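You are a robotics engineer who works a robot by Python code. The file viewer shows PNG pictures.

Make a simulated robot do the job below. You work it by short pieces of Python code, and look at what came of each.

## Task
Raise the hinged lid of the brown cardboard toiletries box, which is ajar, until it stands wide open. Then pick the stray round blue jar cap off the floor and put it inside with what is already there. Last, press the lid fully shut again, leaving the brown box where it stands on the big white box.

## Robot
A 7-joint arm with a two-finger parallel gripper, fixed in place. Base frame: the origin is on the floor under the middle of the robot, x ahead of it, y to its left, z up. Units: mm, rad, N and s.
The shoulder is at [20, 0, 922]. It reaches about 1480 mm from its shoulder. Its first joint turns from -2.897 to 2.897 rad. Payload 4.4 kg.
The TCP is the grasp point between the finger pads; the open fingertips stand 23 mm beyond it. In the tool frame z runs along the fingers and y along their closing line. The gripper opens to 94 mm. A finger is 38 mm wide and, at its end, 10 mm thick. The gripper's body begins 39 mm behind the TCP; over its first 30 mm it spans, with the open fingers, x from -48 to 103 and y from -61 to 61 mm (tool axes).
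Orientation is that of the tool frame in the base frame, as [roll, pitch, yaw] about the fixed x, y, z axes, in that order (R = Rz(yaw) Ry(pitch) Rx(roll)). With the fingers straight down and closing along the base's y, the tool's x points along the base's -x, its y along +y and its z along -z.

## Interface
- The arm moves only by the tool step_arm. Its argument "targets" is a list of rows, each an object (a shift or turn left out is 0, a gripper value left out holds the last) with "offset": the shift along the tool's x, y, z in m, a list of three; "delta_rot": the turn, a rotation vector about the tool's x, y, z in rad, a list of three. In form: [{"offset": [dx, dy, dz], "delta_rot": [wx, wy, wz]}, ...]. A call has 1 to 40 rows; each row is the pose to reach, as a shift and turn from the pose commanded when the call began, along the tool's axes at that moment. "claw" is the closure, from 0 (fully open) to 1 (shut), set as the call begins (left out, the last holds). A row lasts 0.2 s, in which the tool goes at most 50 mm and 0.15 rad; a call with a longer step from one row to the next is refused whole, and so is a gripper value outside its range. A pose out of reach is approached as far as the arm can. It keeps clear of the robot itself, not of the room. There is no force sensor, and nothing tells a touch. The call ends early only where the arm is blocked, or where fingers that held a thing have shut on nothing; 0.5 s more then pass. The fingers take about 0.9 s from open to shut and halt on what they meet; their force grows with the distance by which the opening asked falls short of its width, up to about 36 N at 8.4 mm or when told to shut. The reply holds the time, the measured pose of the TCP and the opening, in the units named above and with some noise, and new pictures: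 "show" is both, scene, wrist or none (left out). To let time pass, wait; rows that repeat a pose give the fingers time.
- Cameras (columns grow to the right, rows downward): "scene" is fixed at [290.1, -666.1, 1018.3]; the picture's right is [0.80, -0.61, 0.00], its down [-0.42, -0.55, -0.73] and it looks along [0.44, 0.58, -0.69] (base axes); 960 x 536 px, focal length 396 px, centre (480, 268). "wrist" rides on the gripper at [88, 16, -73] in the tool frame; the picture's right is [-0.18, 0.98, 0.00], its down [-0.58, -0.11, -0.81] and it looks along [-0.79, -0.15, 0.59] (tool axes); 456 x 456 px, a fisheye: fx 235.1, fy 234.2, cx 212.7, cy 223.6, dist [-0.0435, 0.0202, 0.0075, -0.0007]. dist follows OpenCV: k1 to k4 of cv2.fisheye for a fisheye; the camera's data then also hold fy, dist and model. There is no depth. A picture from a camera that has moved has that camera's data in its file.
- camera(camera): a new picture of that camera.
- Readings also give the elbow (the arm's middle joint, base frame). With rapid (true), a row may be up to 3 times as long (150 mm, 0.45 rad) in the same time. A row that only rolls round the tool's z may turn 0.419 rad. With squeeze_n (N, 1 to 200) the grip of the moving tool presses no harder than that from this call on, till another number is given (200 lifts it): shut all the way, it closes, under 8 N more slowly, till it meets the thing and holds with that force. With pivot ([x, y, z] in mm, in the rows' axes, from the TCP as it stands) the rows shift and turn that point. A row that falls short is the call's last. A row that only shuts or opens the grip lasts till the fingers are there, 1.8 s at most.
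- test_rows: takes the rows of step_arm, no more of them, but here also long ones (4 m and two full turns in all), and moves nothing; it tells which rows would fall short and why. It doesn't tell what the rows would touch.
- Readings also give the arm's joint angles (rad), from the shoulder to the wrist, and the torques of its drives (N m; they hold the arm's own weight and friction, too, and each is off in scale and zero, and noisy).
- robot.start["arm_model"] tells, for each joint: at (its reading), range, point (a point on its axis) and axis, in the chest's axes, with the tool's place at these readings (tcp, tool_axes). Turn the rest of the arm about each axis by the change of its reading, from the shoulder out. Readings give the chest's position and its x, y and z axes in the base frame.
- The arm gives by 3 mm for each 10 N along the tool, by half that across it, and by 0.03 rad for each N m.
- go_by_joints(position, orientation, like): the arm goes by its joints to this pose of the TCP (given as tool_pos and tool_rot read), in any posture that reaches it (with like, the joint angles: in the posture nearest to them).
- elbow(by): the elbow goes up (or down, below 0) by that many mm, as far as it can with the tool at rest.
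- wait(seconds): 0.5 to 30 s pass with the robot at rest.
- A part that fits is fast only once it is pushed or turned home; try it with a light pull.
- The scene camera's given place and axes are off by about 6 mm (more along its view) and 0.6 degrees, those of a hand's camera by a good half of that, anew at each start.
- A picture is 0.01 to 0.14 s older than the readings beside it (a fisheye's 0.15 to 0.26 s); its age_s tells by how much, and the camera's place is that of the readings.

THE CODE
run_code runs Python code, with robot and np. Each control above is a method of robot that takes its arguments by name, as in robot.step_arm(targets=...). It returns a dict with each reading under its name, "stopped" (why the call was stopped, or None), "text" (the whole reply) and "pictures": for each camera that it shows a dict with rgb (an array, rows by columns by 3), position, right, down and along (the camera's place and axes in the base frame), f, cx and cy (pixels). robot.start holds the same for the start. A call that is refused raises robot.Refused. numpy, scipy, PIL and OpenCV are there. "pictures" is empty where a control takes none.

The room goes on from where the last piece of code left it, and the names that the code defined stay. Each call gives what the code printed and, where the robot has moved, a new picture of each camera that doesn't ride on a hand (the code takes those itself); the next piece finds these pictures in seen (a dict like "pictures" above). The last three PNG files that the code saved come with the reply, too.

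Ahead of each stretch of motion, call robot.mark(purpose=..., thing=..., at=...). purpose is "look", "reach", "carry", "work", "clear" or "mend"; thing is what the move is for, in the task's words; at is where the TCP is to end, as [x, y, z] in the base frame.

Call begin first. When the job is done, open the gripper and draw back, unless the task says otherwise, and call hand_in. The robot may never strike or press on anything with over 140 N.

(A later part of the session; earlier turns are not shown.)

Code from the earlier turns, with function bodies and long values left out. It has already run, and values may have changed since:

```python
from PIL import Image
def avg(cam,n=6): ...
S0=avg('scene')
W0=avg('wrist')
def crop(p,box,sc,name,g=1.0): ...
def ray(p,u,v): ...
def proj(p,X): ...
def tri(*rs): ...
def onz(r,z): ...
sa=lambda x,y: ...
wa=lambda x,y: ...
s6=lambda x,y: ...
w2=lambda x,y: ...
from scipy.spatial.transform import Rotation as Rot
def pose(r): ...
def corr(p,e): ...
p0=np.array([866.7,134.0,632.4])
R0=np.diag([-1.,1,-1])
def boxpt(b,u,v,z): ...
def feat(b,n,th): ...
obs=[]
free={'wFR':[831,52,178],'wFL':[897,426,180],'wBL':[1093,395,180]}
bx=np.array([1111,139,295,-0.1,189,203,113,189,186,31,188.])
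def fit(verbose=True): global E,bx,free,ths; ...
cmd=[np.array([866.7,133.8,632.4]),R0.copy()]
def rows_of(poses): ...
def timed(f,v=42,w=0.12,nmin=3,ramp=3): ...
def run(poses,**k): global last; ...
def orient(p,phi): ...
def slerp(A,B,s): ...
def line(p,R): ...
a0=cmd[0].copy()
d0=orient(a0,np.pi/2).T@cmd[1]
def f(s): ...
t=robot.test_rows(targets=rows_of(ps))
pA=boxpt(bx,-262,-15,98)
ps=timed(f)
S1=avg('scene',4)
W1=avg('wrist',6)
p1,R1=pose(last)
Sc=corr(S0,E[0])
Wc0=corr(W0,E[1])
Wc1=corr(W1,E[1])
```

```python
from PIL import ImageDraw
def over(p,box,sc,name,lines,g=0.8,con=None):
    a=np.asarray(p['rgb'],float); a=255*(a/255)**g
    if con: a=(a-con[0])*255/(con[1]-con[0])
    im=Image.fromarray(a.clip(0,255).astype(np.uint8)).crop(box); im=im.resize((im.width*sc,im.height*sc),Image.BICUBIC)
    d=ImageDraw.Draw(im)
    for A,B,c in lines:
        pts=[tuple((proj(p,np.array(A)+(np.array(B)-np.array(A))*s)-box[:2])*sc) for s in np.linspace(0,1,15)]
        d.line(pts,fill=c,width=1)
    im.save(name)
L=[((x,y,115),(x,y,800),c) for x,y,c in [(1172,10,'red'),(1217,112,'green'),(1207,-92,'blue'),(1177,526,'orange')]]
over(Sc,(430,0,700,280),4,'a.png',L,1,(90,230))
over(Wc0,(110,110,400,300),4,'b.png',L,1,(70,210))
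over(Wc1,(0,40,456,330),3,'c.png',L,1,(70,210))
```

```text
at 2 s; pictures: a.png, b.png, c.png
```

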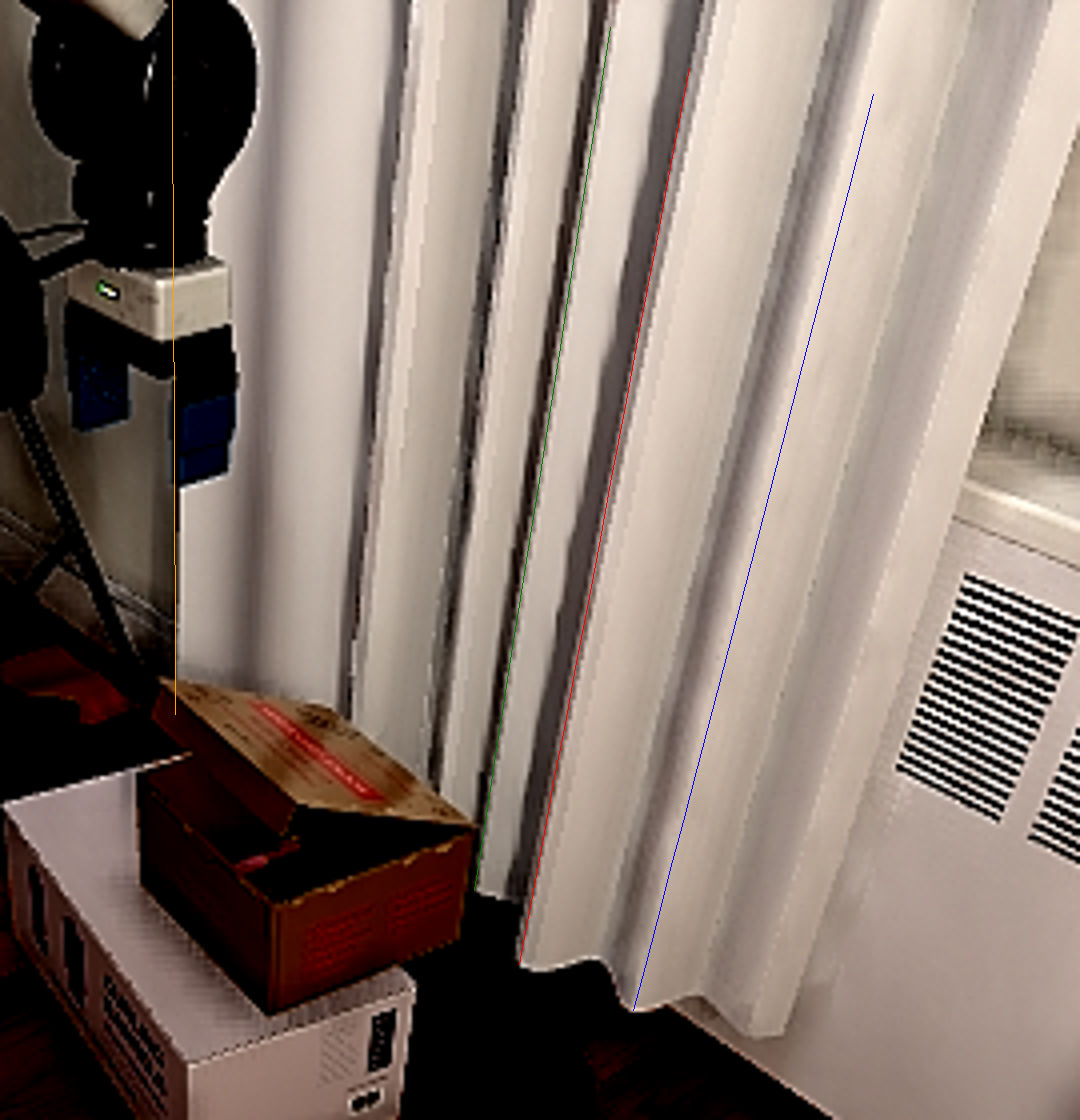

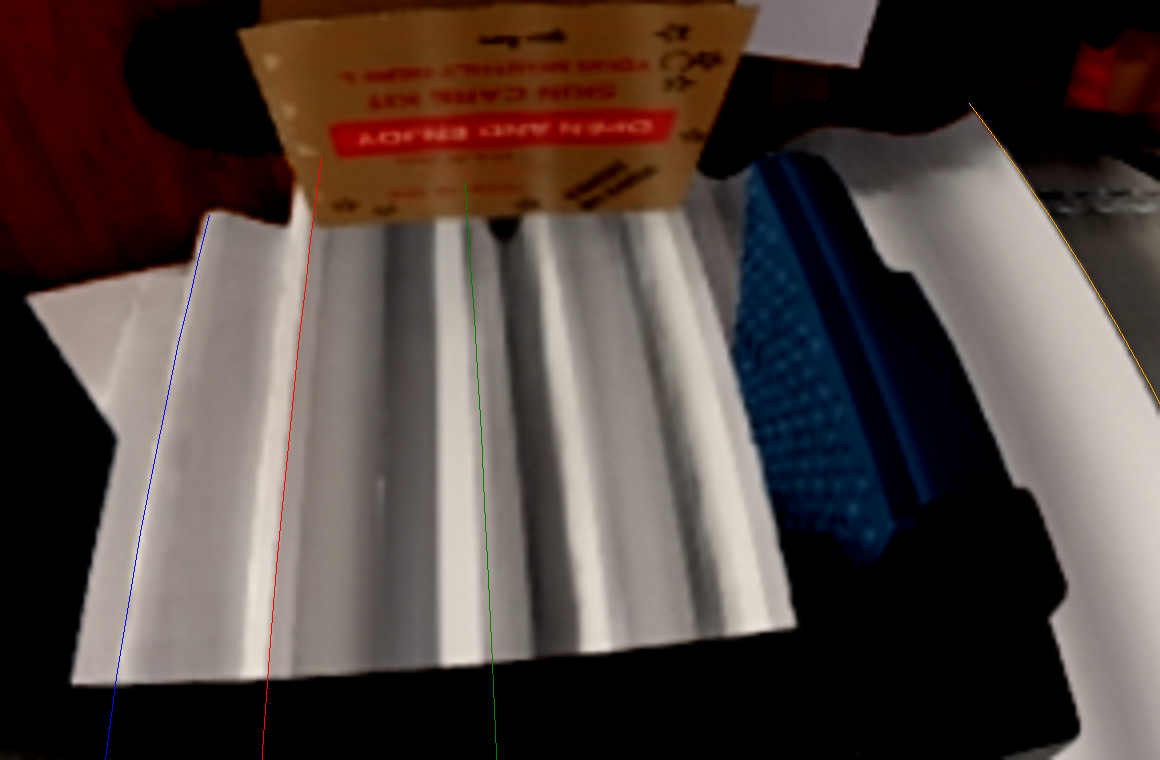

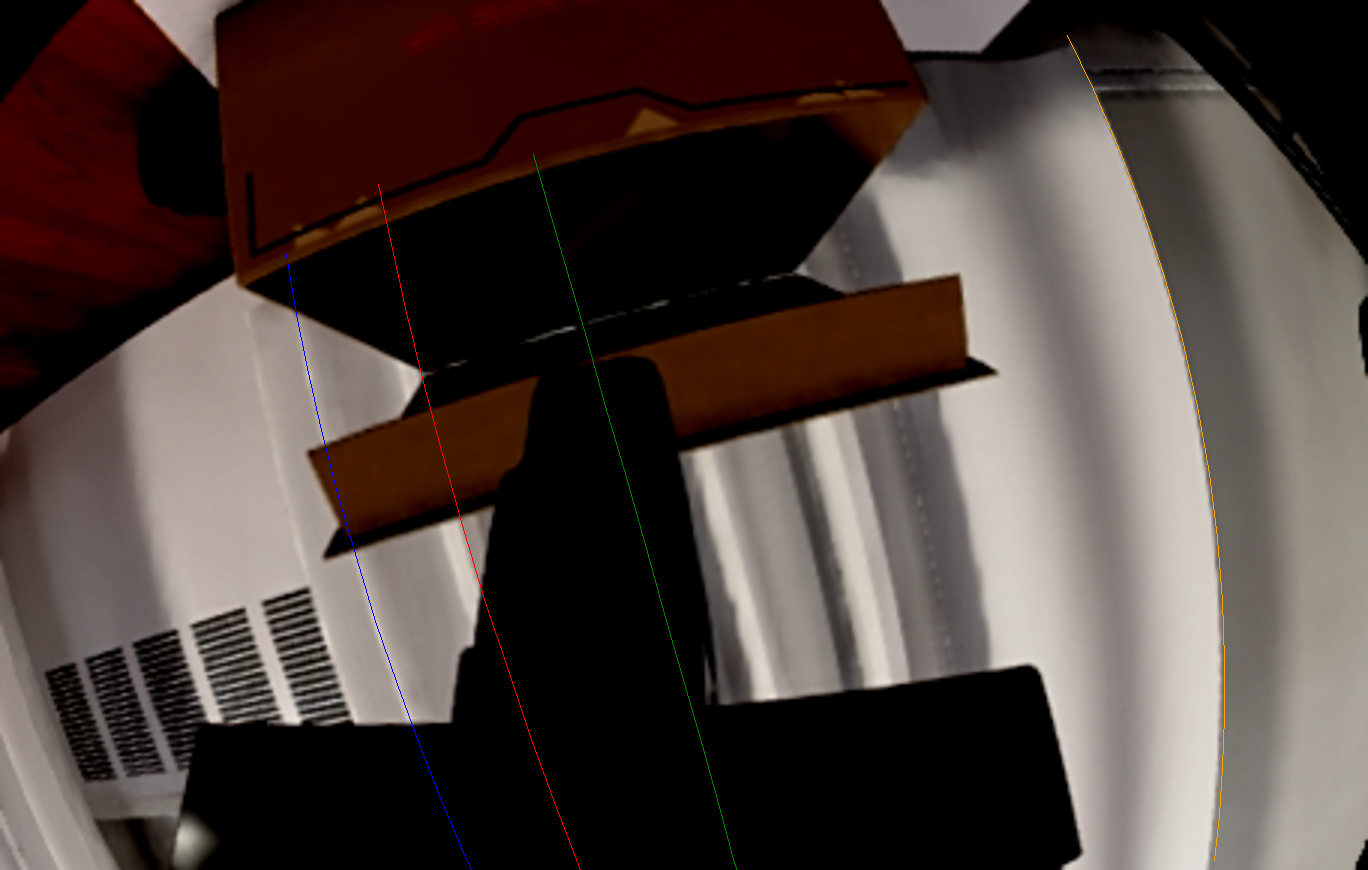

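```python
def edge(th,v=0):
    c,s=np.cos(th),np.sin(th); return boxpt(bx,-bx[8]*c-bx[9]*s,v,bx[8]*s-bx[9]*c+2)
def at_contact(X,phi,tp):
    p=np.array(X,float)
    for i in range(4):
        R=orient(p,phi); p=X-R@np.array(tp,float)
    return p,R
def openpose(deg):
    phi=np.radians(45+10*(deg-25)/75)
    return at_contact(edge(np.radians(deg)),phi,(-19,0,4))
pI,RI=openpose(23.3)
robot.mark(purpose='reach',thing='lid of the brown cardboard box',at=[float(a) for a in pI])
run(timed(line(pI,RI),v=25))
robot.mark(purpose='work',thing='lid of the brown cardboard box',at=[float(a) for a in openpose(62)[0]])
run(timed(lambda s:openpose(23.3+(62-23.3)*s),v=17))
S2=avg('scene',3); W2=avg('wrist',4)
def boxlines(th,c='lime'):
    F=lambda n:feat(bx,n,np.radians(th))
    return [(F(a),F(b),c) for a,b in [('rimFR','rimFL'),('rimFR','botFR'),('rimFL','botFL'),('botFR','botFL'),('botFR','botBR'),('rimFR','hingeR'),('hingeR','lidR'),('hingeL','lidL'),('lidR','lidL'),('flapR','flapL')]]
over(corr(S2,E[0]),(430,120,590,270),6,'a.png',boxlines(62))
over(corr(W2,E[1]),(0,0,456,300),3,'b.png',boxlines(62),0.7)
```

```text
n 6 stopped None t 4.1 pos [922.9 158.6 308.7] err [ 0.5 -0.9 -0.7] [0.004 0.001 0.001] open 0.1 
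 q [-0.175, 0.977, 0.675, 1.278, -0.005, -0.578, 0.204] tq [-5.35, -68.09, -38.02, -11.15, 0.44, -0.57, 0.42]
n 10 stopped None t 6.6 pos [991.5 152.1 416.4] err [-0.1 -0.4 -1.6] [-0.001 -0.005  0.002] open 0.1 
 q [-0.155, 0.881, 0.604, 1.295, -0.002, -0.339, 0.201] tq [-5.91, -69.4, -42.98, -13.53, 0.49, -0.42, 0.27]
at 7 s; pictures: scene, a.png, b.png
```

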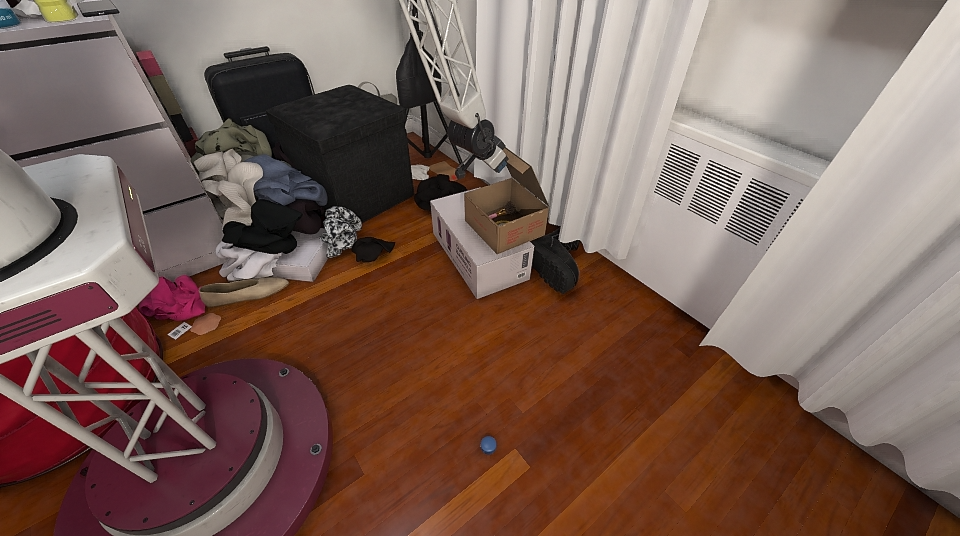

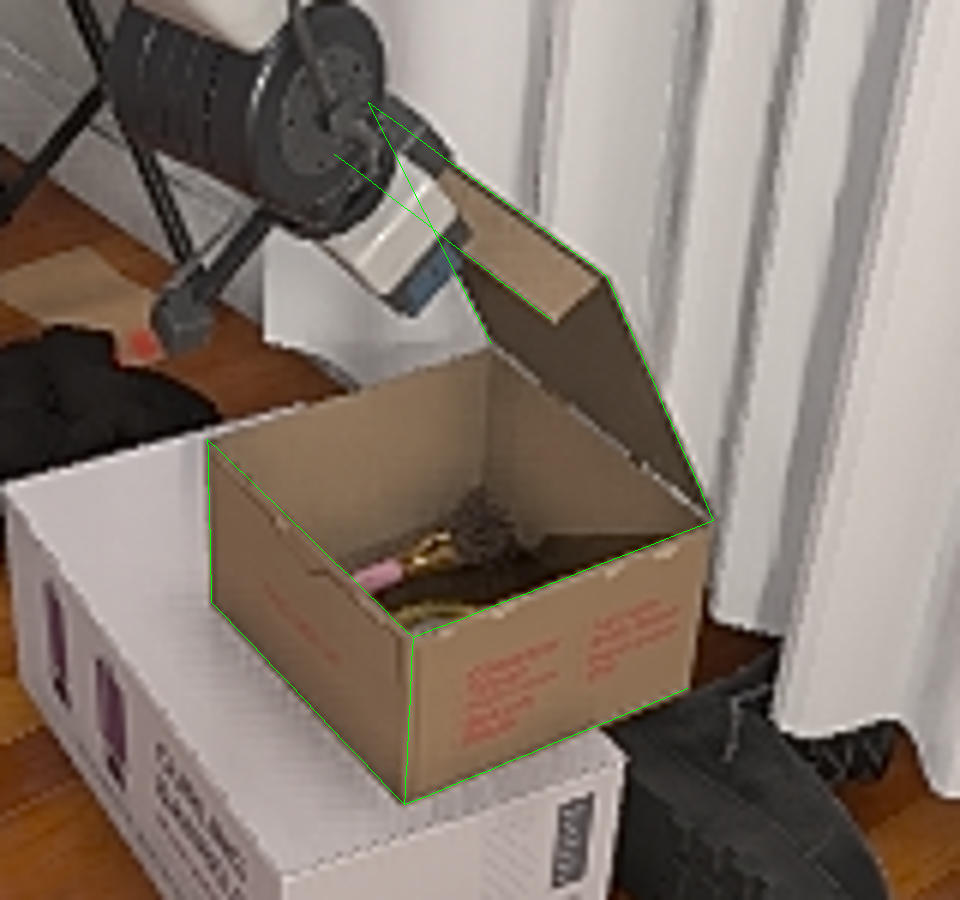

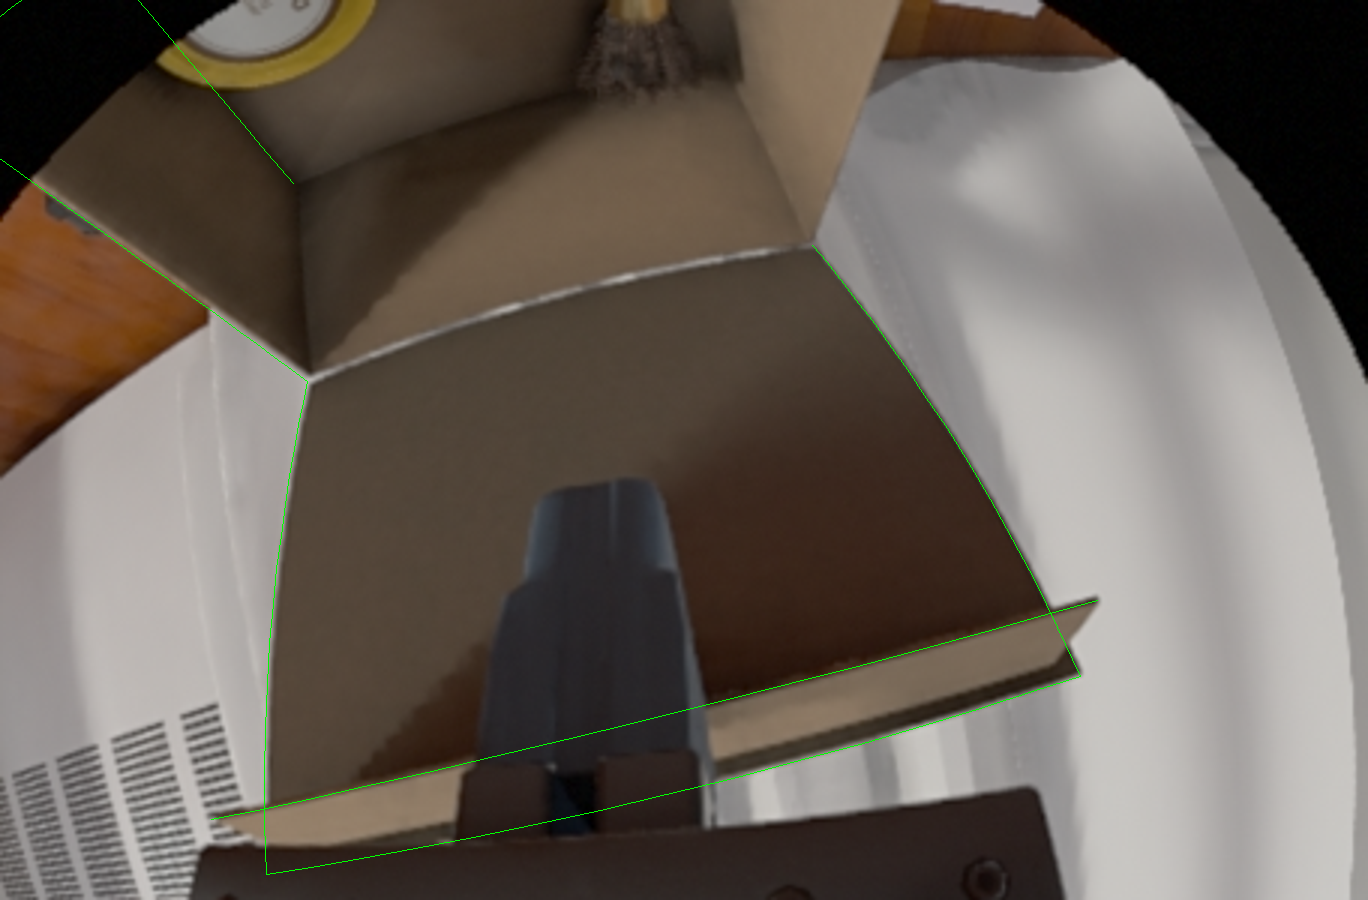

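```python
robot.mark(purpose='work',thing='lid of the brown cardboard box',at=[float(a) for a in openpose(100)[0]])
run(timed(lambda s:openpose(62+(100-62)*s),v=15,ramp=4))
S3=avg('scene',3); W3=avg('wrist',4)
over(corr(S3,E[0]),(440,110,600,270),6,'a.png',boxlines(100))
over(corr(W3,E[1]),(0,0,456,330),3,'b.png',boxlines(100),0.7)
```

```text
n 12 stopped None t 9.3 pos [1109.4  140.6  457.7] err [-0.4  0.3 -1.5] [-0.001 -0.003 -0.001] open 0.1 
 q [-0.129, 0.976, 0.475, 1.127, 0.052, -0.047, 0.14] tq [-4.62, -76.16, -46.64, -18.13, 0.61, -0.38, 0.47]
at 9 s; pictures: scene, a.png, b.png
```

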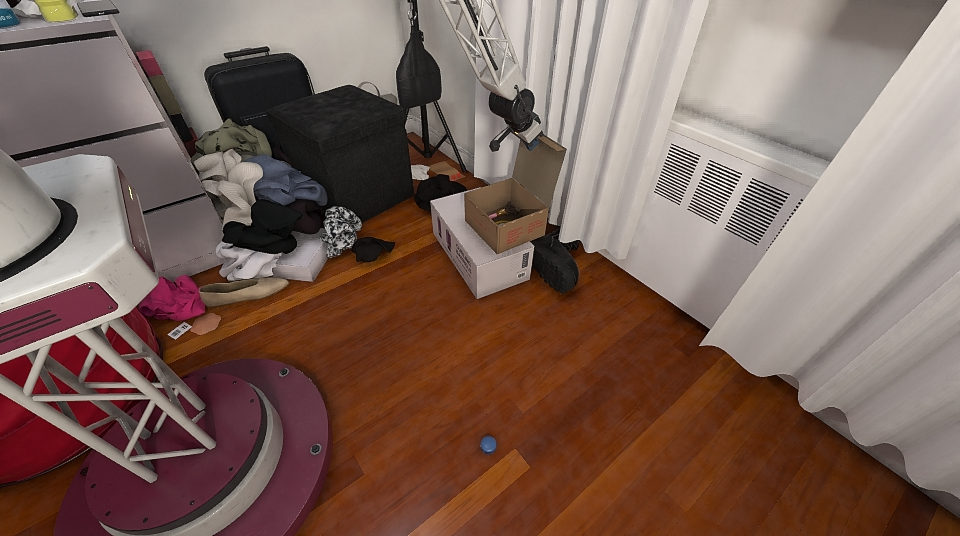

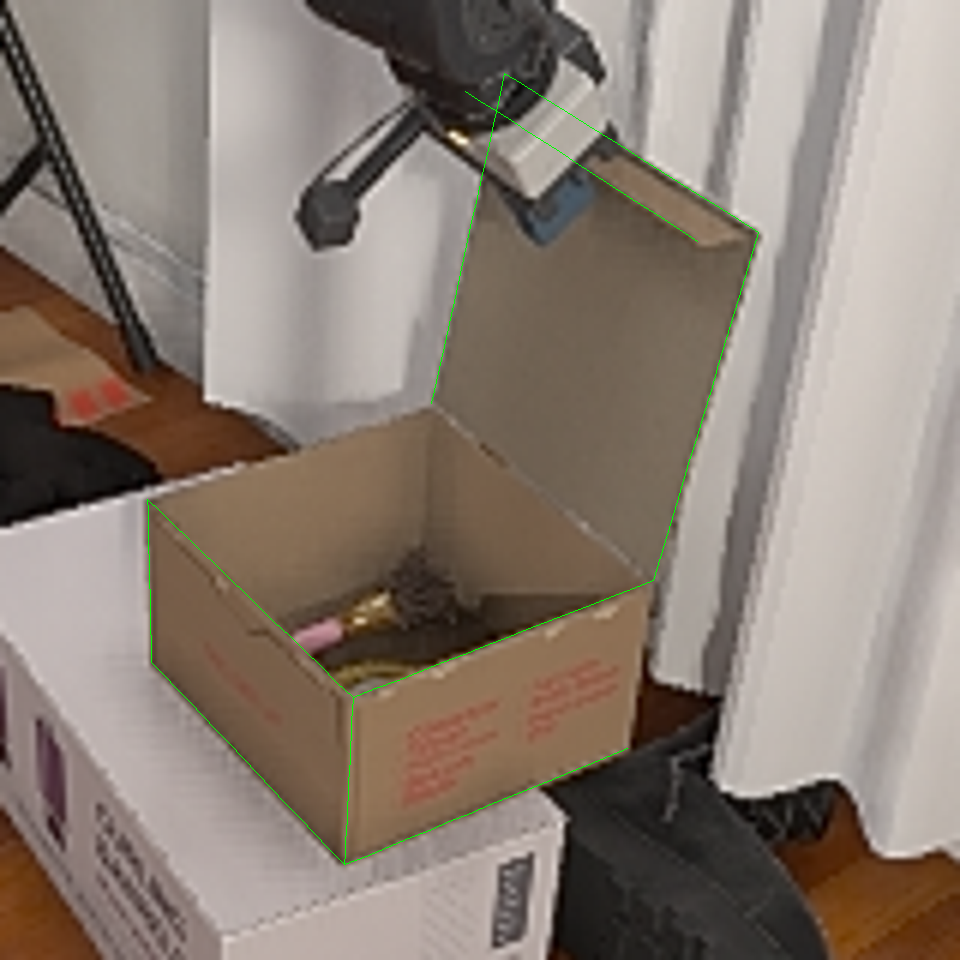

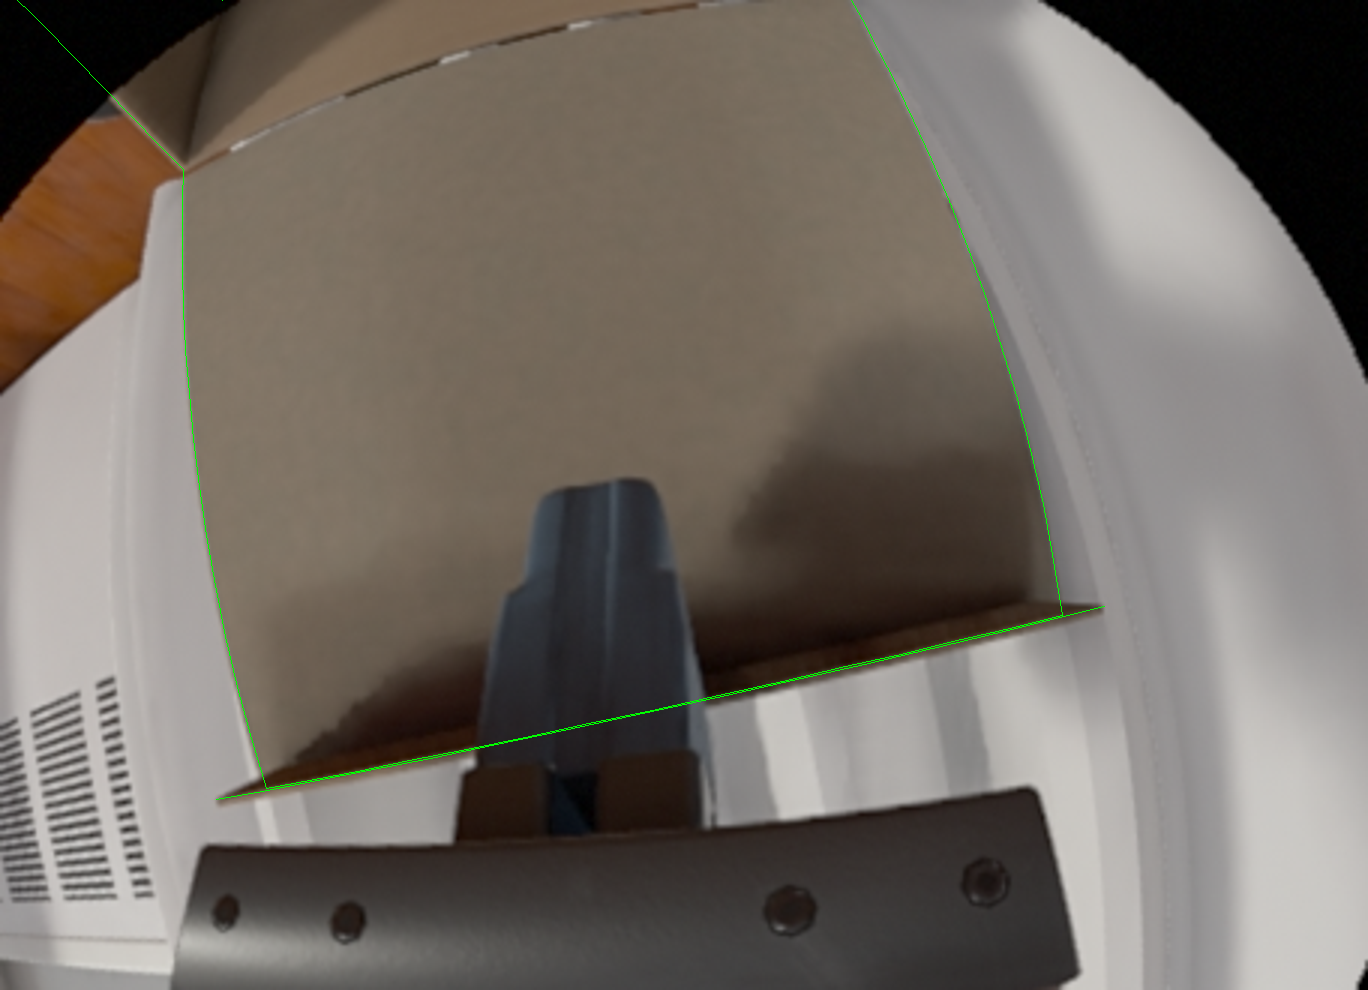

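```python
Wc2=corr(W2,E[1]);Wc3=corr(W3,E[1])
def tri2(*rs):
    rr=[(np.r_[o[:2],0],np.r_[d[:2],0]/np.linalg.norm(d[:2])) for o,d in rs]; return tri(*rr)
r0=lambda x,y:ray(Wc0,110+x/4,110+y/4); r1=lambda x,y:ray(Wc1,x/3,40+y/3); r3=lambda x,y:ray(Wc3,x/3,y/3); rs_=lambda x,y:ray(Sc,430+x/4,y/4)
print('facet1 start',tri2(r0(565,500),r1(735,630),r3(765,750)))
print('facet1 end',tri2(r0(587,500),r1(758,630),r3(812,750)), tri2(r0(587,500),r3(812,750),rs_(470,490)))
print('facet2 start',tri2(r0(700,500),r1(850,630),r3(978,720)))
print('facet2 end',tri2(r0(760,500),r1(895,630),r3(1095,720)),tri2(r0(760,500),rs_(370,490)))
print('pleat green',tri2(r0(480,500),rs_(535,490)))
print([feat(bx,n,np.radians(100)) for n in ('lidR','lidL')])
over(Wc3,(50,160,456,310),3,'b.png',L,1,(60,210))
```

```text
facet1 start (array([1190.3,  156.6,    0. ]), [0.3, 1.0, 1.2])
facet1 end (array([1202.9,  169.5,    0. ]), [1.4, 0.3, 1.1]) (array([1203.8,  169.4,    0. ]), [1.3, 1.3, 0.0])
facet2 start (array([1257.5,  237.3,    0. ]), [0.8, 0.6, 0.2])
facet2 end (array([1202.8,  260.1,    0. ]), [0.7, 0.5, 0.1]) (array([1175.8,  253.9,    0. ]), [0.0, 0.0])
pleat green (array([1211.4,  109.9,    0. ]), [0.0, 0.0])
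[array([1148.547,   30.993,  466.375]), array([1170.281,  240.443,  466.375])]
at 9 s; pictures: b.png
```

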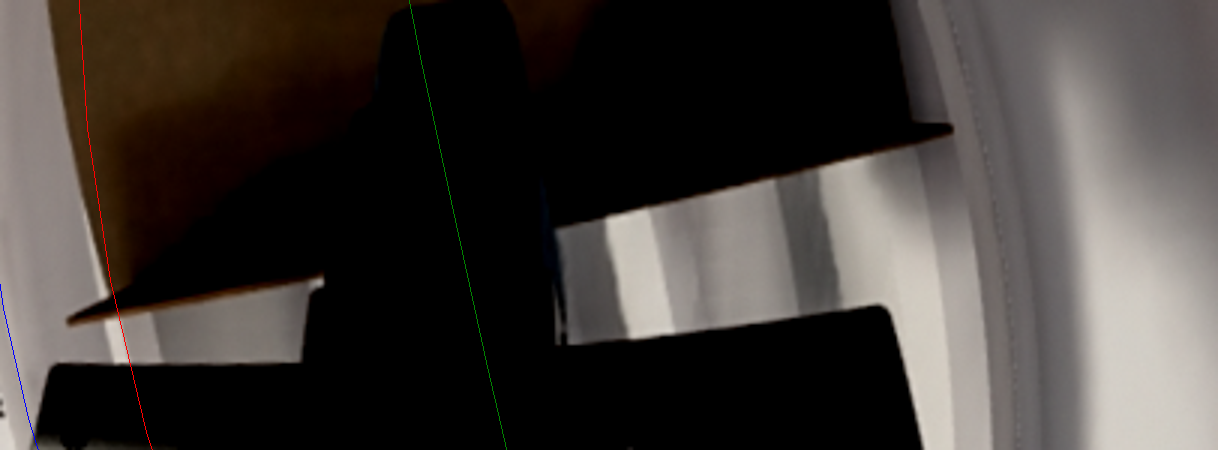

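```python
cap=onz(ray(Sc,458+30.7,414+29.7),18); print(cap)
def bez(P,s):
    P=[np.array(a,float) for a in P]
    while len(P)>1: P=[a+(b-a)*s for a,b in zip(P,P[1:])]
    return P[0]
a0=cmd[0].copy(); pB=np.r_[cap[:2],105]
Pb=[a0,a0+[-170,-20,0],pB+[30,30,170],pB]
def f(s):
    p=bez(Pb,s); k=min(1,s/0.7); k=k*k*(3-2*k)
    return p,orient(p,np.radians(55+35*k))
ps=timed(f,v=47); t=robot.test_rows(targets=rows_of(ps)); print(len(ps),t['text'])
if 'every row is in reach' in t['text']:
    robot.mark(purpose='reach',thing='round blue jar cap',at=[float(a) for a in pB])
    run(ps,claw=0.3)
    S4=avg('scene',3); W4=avg('wrist',5)
    over(corr(S4,E[0]),(440,110,600,270),6,'a.png',boxlines(100))
    crop(W4,(0,0,456,300),3,'b.png',0.7)
```

```text
[ 559.3 -364.4   18. ]
21 every row is in reach
n 21 stopped None t 14.0 pos [ 559.3 -365.6  105.4] err [ 0.  -1.2  0.4] [ 0.002 -0.001 -0.001] open 65.8 
 q [0.597, 1.126, 0.796, 1.227, -0.291, -0.007, -0.201] tq [-4.86, -58.22, -29.04, -2.14, 0.3, 0.4, 0.24]
at 14 s; pictures: scene, a.png, b.png
```

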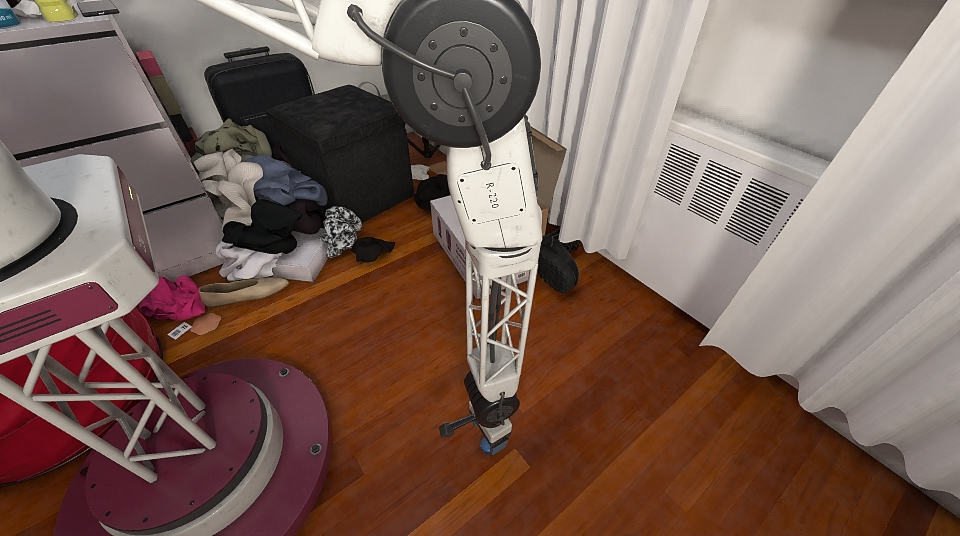

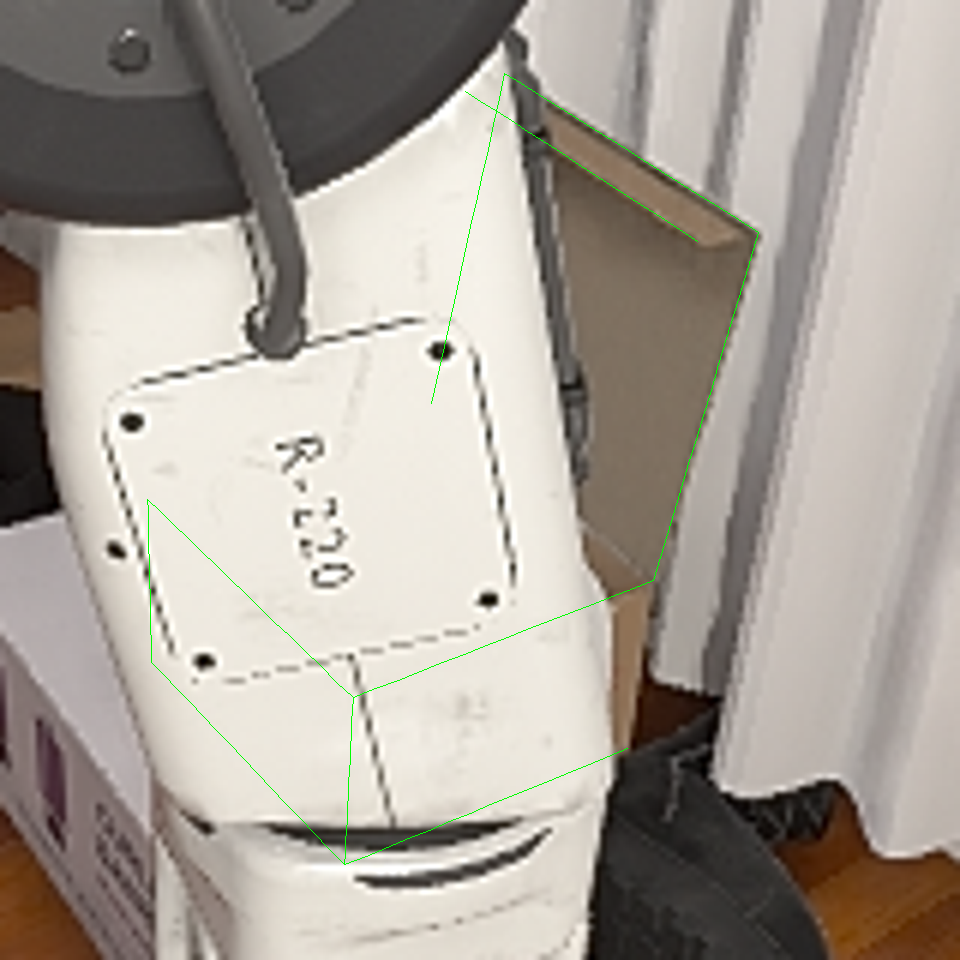

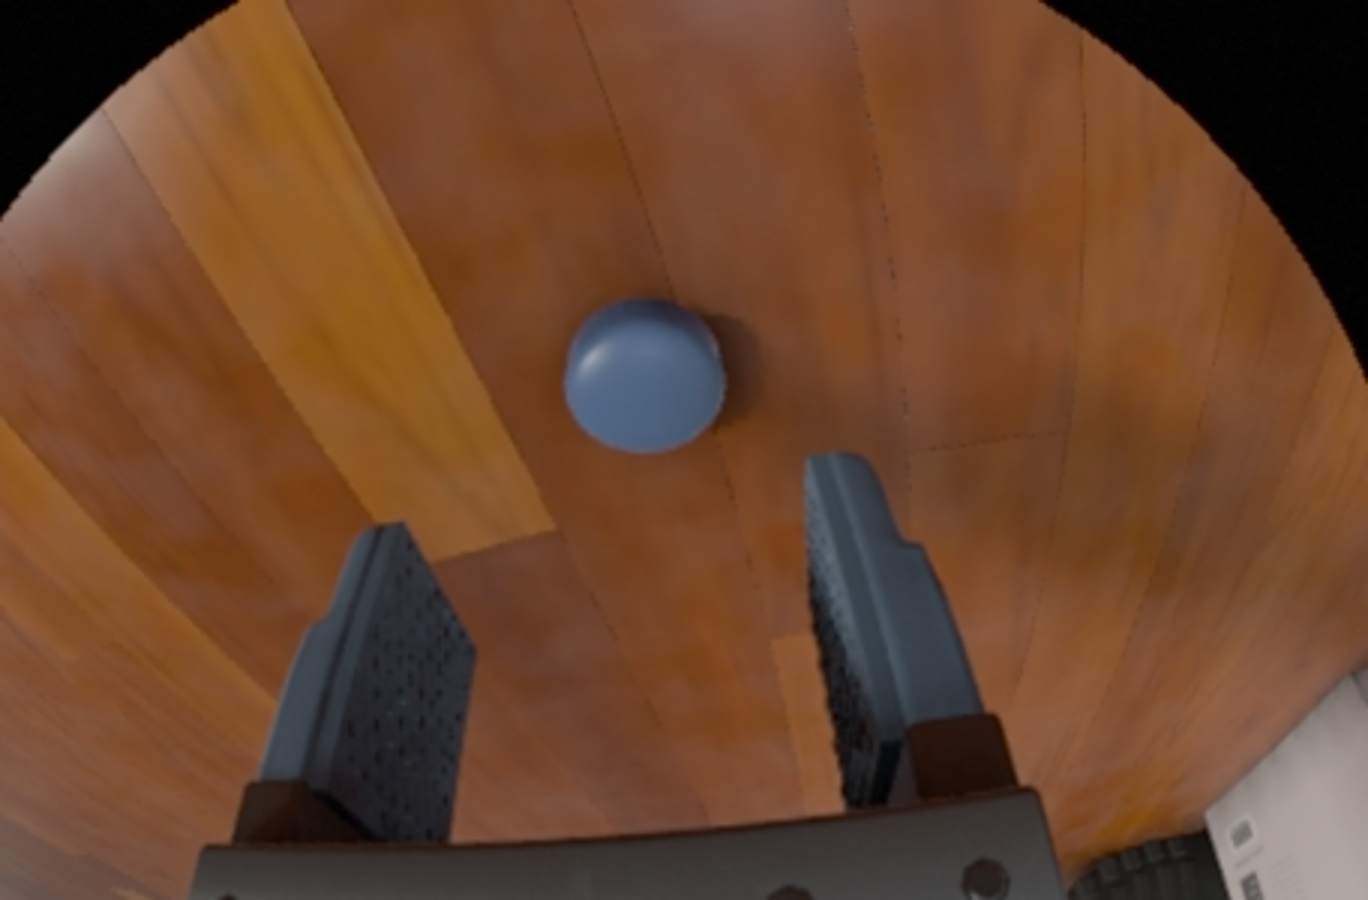

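```python
Wc4=corr(W4,E[1]); r4=lambda x,y:ray(Wc4,x/3,y/3)
print('plank',tri(r4(555,528),ray(Sc,529.5,466.5)),onz(r4(555,528),0),onz(ray(Sc,529.5,466.5),0))
print('cap tri',tri(r4(645,385),ray(Sc,488.7,443.7)))
for h in (12,16,20,24):
    pts=np.array([onz(r4(*a),h)[:2] for a in [(565,385),(585,430),(643,453),(703,430),(725,380)]])
    A=np.c_[2*pts,np.ones(5)]; c=np.linalg.lstsq(A,(pts**2).sum(1),rcond=None)[0]; rad=np.sqrt(c[2]+c[0]**2+c[1]**2)
    print(h,c[:2],rad,'near bottom dist',np.linalg.norm(onz(r4(643,297),0)[:2]-c[:2]))
```

```text
plank (array([ 642.4, -438.6,  -57. ]), [17.9, 17.9]) [ 614.2 -407.2    0. ] [ 609.6 -462.2    0. ]
cap tri (array([ 561.5, -362.5,   14.8]), [1.4, 1.4])
12 [ 565.747 -362.772] 20.4009375153862 near bottom dist 21.72791780736203
16 [ 563.503 -362.168] 19.875010523667743 near bottom dist 19.403626663934414
20 [ 561.219 -361.536] 19.34346811917808 near bottom dist 17.03373641340649
24 [ 558.911 -360.873] 18.87704415915142 near bottom dist 14.632477616807943
at 14 s; pictures: none, as the robot has not moved
```

```python
pG=np.array([563.3,-361.8,26.0])
robot.mark(purpose='reach',thing='round blue jar cap',at=[float(a) for a in pG])
run(timed(line(pG,cmd[1]),v=27))
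run([(cmd[0],cmd[1])],claw=1.0,squeeze_n=18)
W5=avg('wrist',2); crop(W5,(0,0,456,300),3,'b.png',0.7)
```

```text
n 5 stopped None t 15.5 pos [ 566.1 -362.1   25.6] err [ 2.8 -0.3 -0.4] [-0.001 -0.001  0.001] open 65.8 
 q [0.588, 1.283, 0.738, 1.124, -0.288, -0.005, -0.195] tq [-3.59, -60.53, -26.06, -3.55, 0.18, 0.58, 0.38]
n 1 stopped None t 17.4 pos [ 565.9 -362.    25.4] err [ 2.6 -0.2 -0.6] [-0.001 -0.001  0.001] open 37.7 
 q [0.588, 1.283, 0.738, 1.124, -0.288, -0.005, -0.195] tq [-4.94, -61.75, -27.95, -3.23, 0.24, 0.56, 0.29]
at 17 s; pictures: scene, b.png
```

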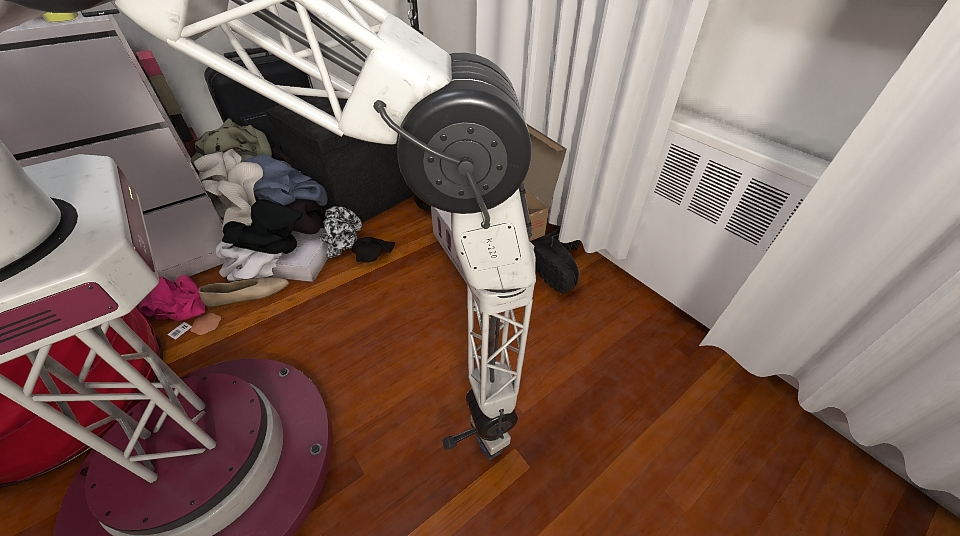

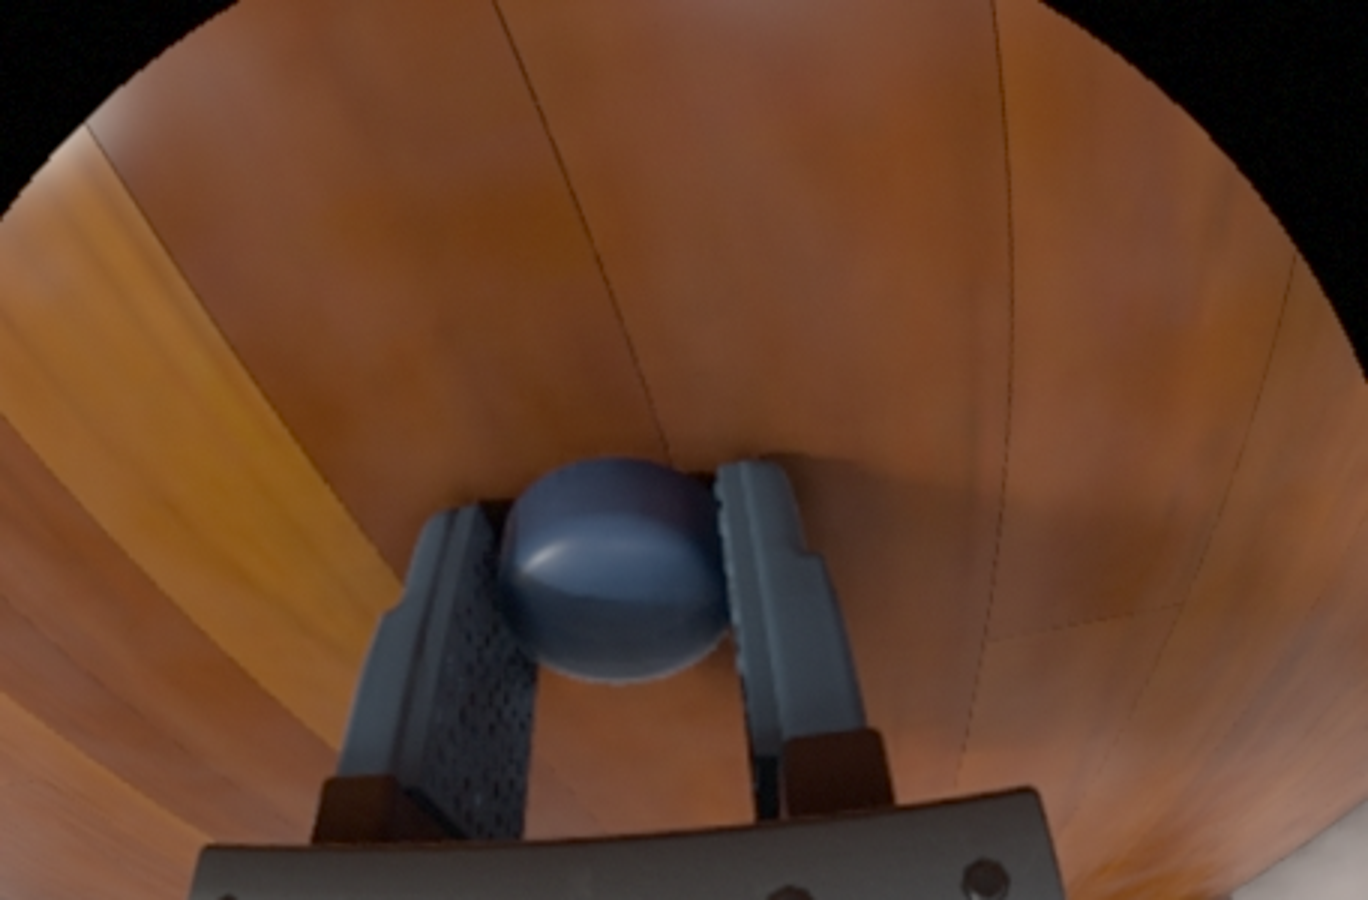

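```python
S5=avg('scene',3); p5,R5=pose(last)
views=[(S0,p0,R0),(S1,p1,R1),(S2,*openpose(62)),(S3,*openpose(100)),(S4,pB,cmd[1]),(S5,p5,R5)]
def cub(x,y,z,c):
    out=[]
    for a in x:
        for b in y: out.append(((a,b,z[0]),(a,b,z[1]),c))
    for a in x:
        for b in z: out.append(((a,y[0],b),(a,y[1],b),c))
    for a in y:
        for b in z: out.append(((x[0],a,b),(x[1],a,b),c))
    return out
def tcam(S,p,R):
    q=corr(S,E[0]); q['position']=R.T@(q['position']-p)
    for k in ('right','down','along'): q[k]=R.T@q[k]
    return q
TC=[tcam(*v) for v in views]; org=[]
for nm,ll in (('a.png',[]),('b.png',cub((-48,103),(-61,61),(-39,-69),'lime')+cub((-19,19),(-10,10),(23,-39),'red')+[((88,16,-73),(88,16,-70),'yellow')])):
    big=Image.new('RGB',(1680,1120)); org=[]
    for i,q in enumerate(TC):
        c=proj(q,(15,0,-85)).round().astype(int); b=(c[0]-40,c[1]-40,c[0]+40,c[1]+40); org.append(b[:2])
        over(q,b,7,'/tmp/t.jpg',ll,0.65); big.paste(Image.open('/tmp/t.jpg'),(560*(i%3),560*(i//3)))
    big.save(nm)
print([q['position'].round() for q in TC])
```

```text
[array([ 576., -806., -386.]), array([-104., -702., -961.]), array([  96., -739., -988.]), array([ 289., -769., -984.]), array([ 236., -333., -914.]), array([ 241., -337., -993.])]
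at 17 s; pictures: a.png, b.png
```

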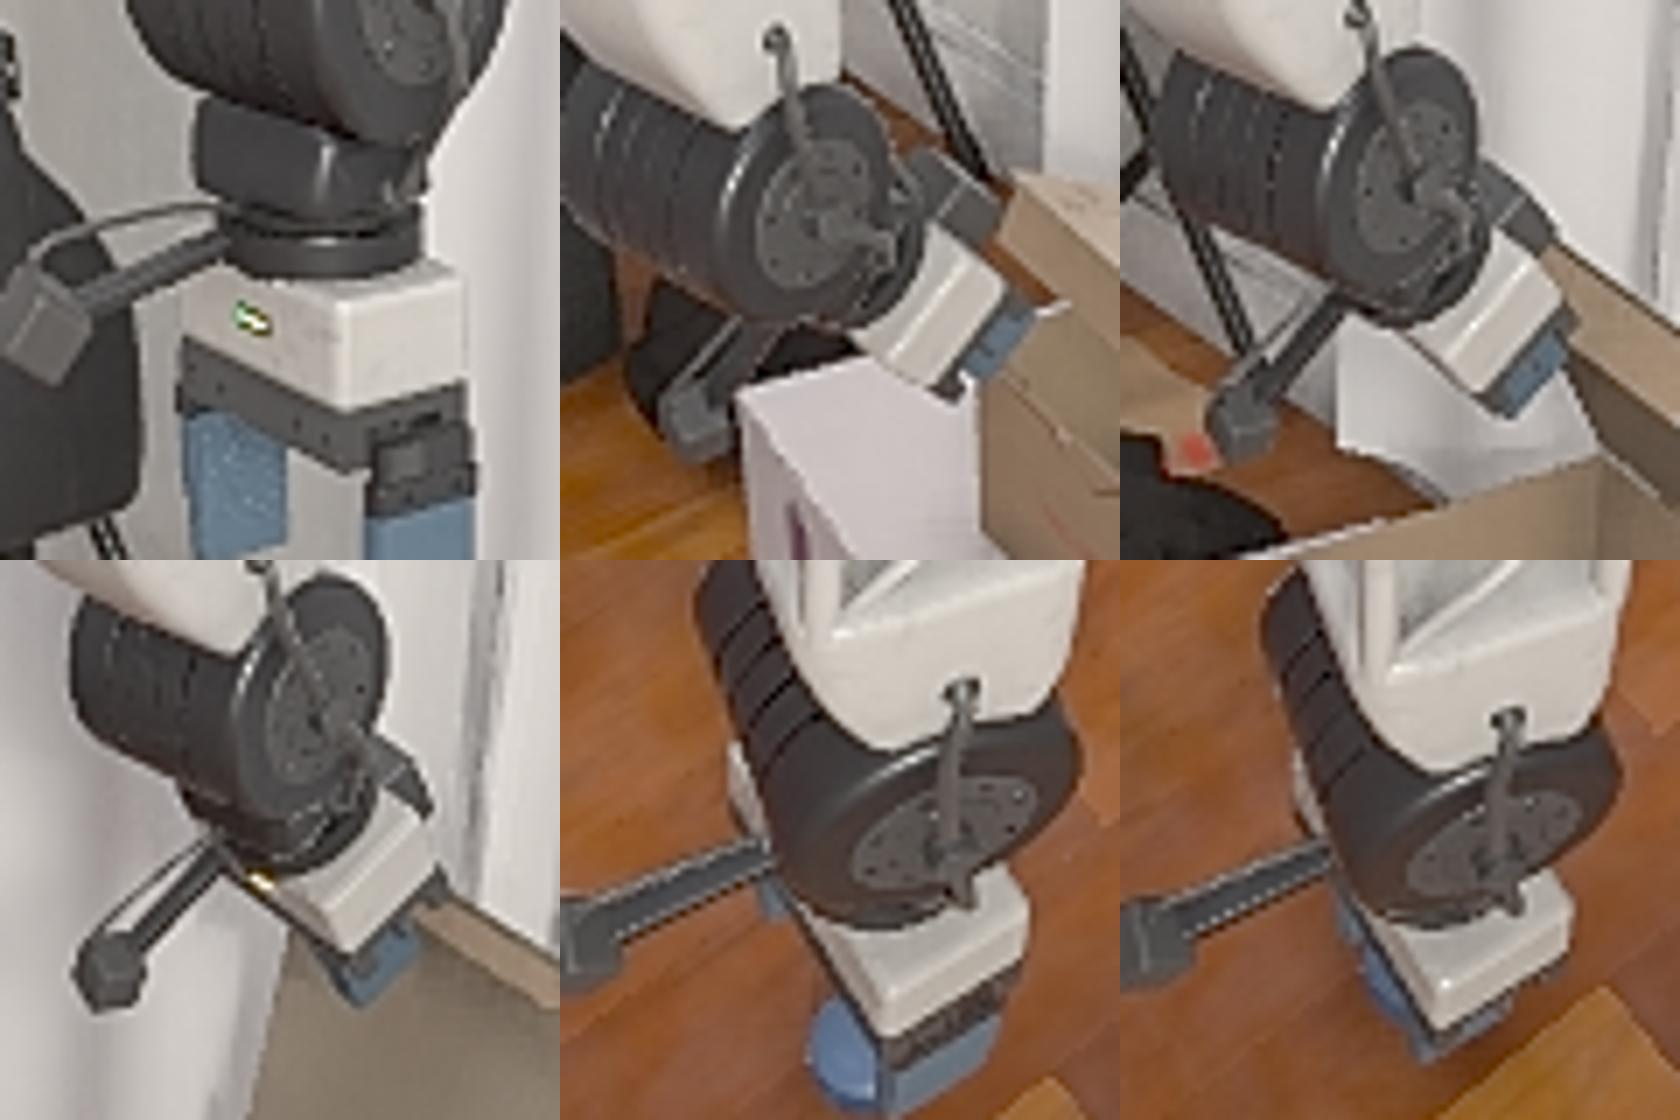

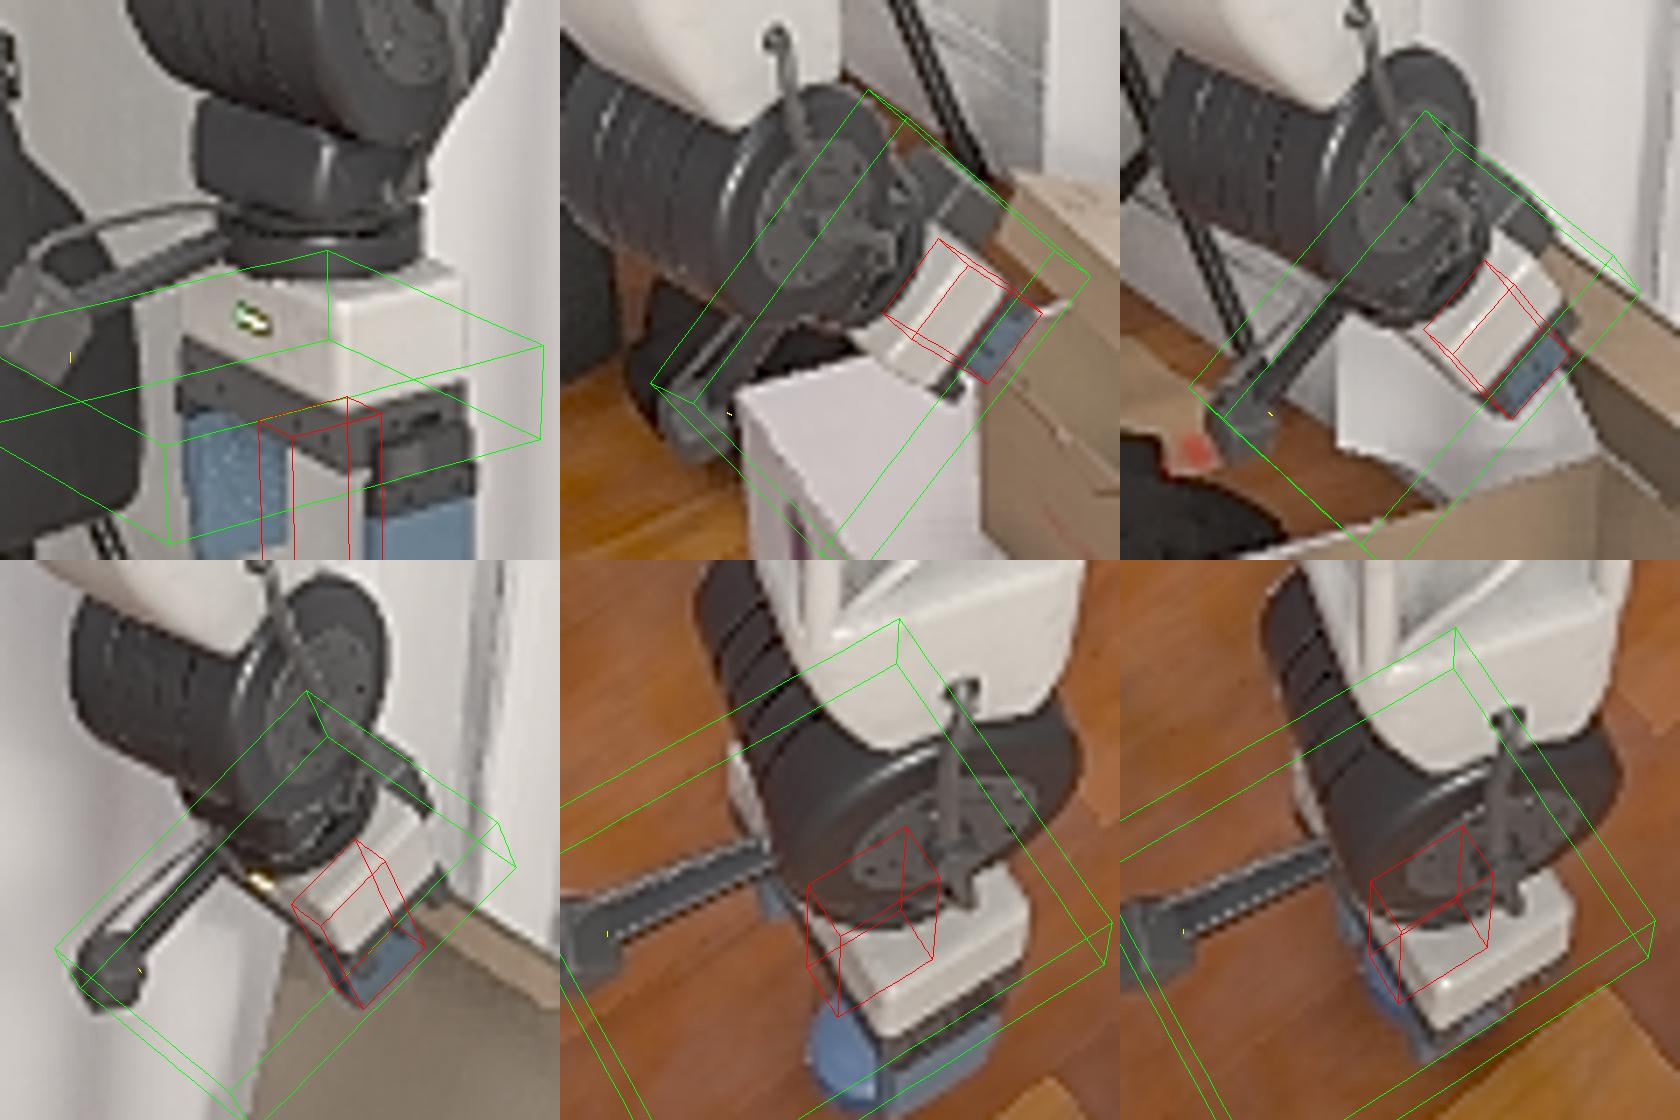

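```python
a0=cmd[0].copy(); Rv=cmd[1].copy(); pC=boxpt(bx,-125,-5,90)
Pb=[a0,a0+[0,0,200],pC+[-170,-190,20],pC]
ps=timed(lambda s:(bez(Pb,s),Rv),v=47)
print(np.array([p for p,_ in ps]).round()[-9:])
t=robot.test_rows(targets=rows_of(ps)); print(len(ps),t['text'])
if 'every row is in reach' in t['text']:
    robot.mark(purpose='carry',thing='round blue jar cap',at=[float(a) for a in pC])
    run(ps)
    S6=avg('scene',3); W6=avg('wrist',5); p6,R6=pose(last)
    over(corr(S6,E[0]),(430,100,600,270),6,'a.png',[])
    over(corr(W6,E[1]),(0,0,456,300),3,'b.png',boxlines(100),0.6)
```

```text
[[ 797.  -86.  321.]
 [ 825.  -54.  333.]
 [ 854.  -21.  343.]
 [ 883.   13.  351.]
 [ 912.   46.  358.]
 [ 941.   80.  362.]
 [ 971.  114.  363.]
 [ 991.  136.  362.]
 [1001.  147.  361.]]
20 every row is in reach
n 20 stopped None t 21.8 pos [999.6 147.7 361.7] err [-1.1  0.5  0.6] [-0.001  0.     0.001] open 37.7 
 q [-0.148, 1.166, 0.237, 1.244, 0.0, 0.492, 0.253] tq [-3.57, -78.59, -43.67, -17.41, 0.21, 0.54, 0.11]
at 22 s; pictures: scene, a.png, b.png
```

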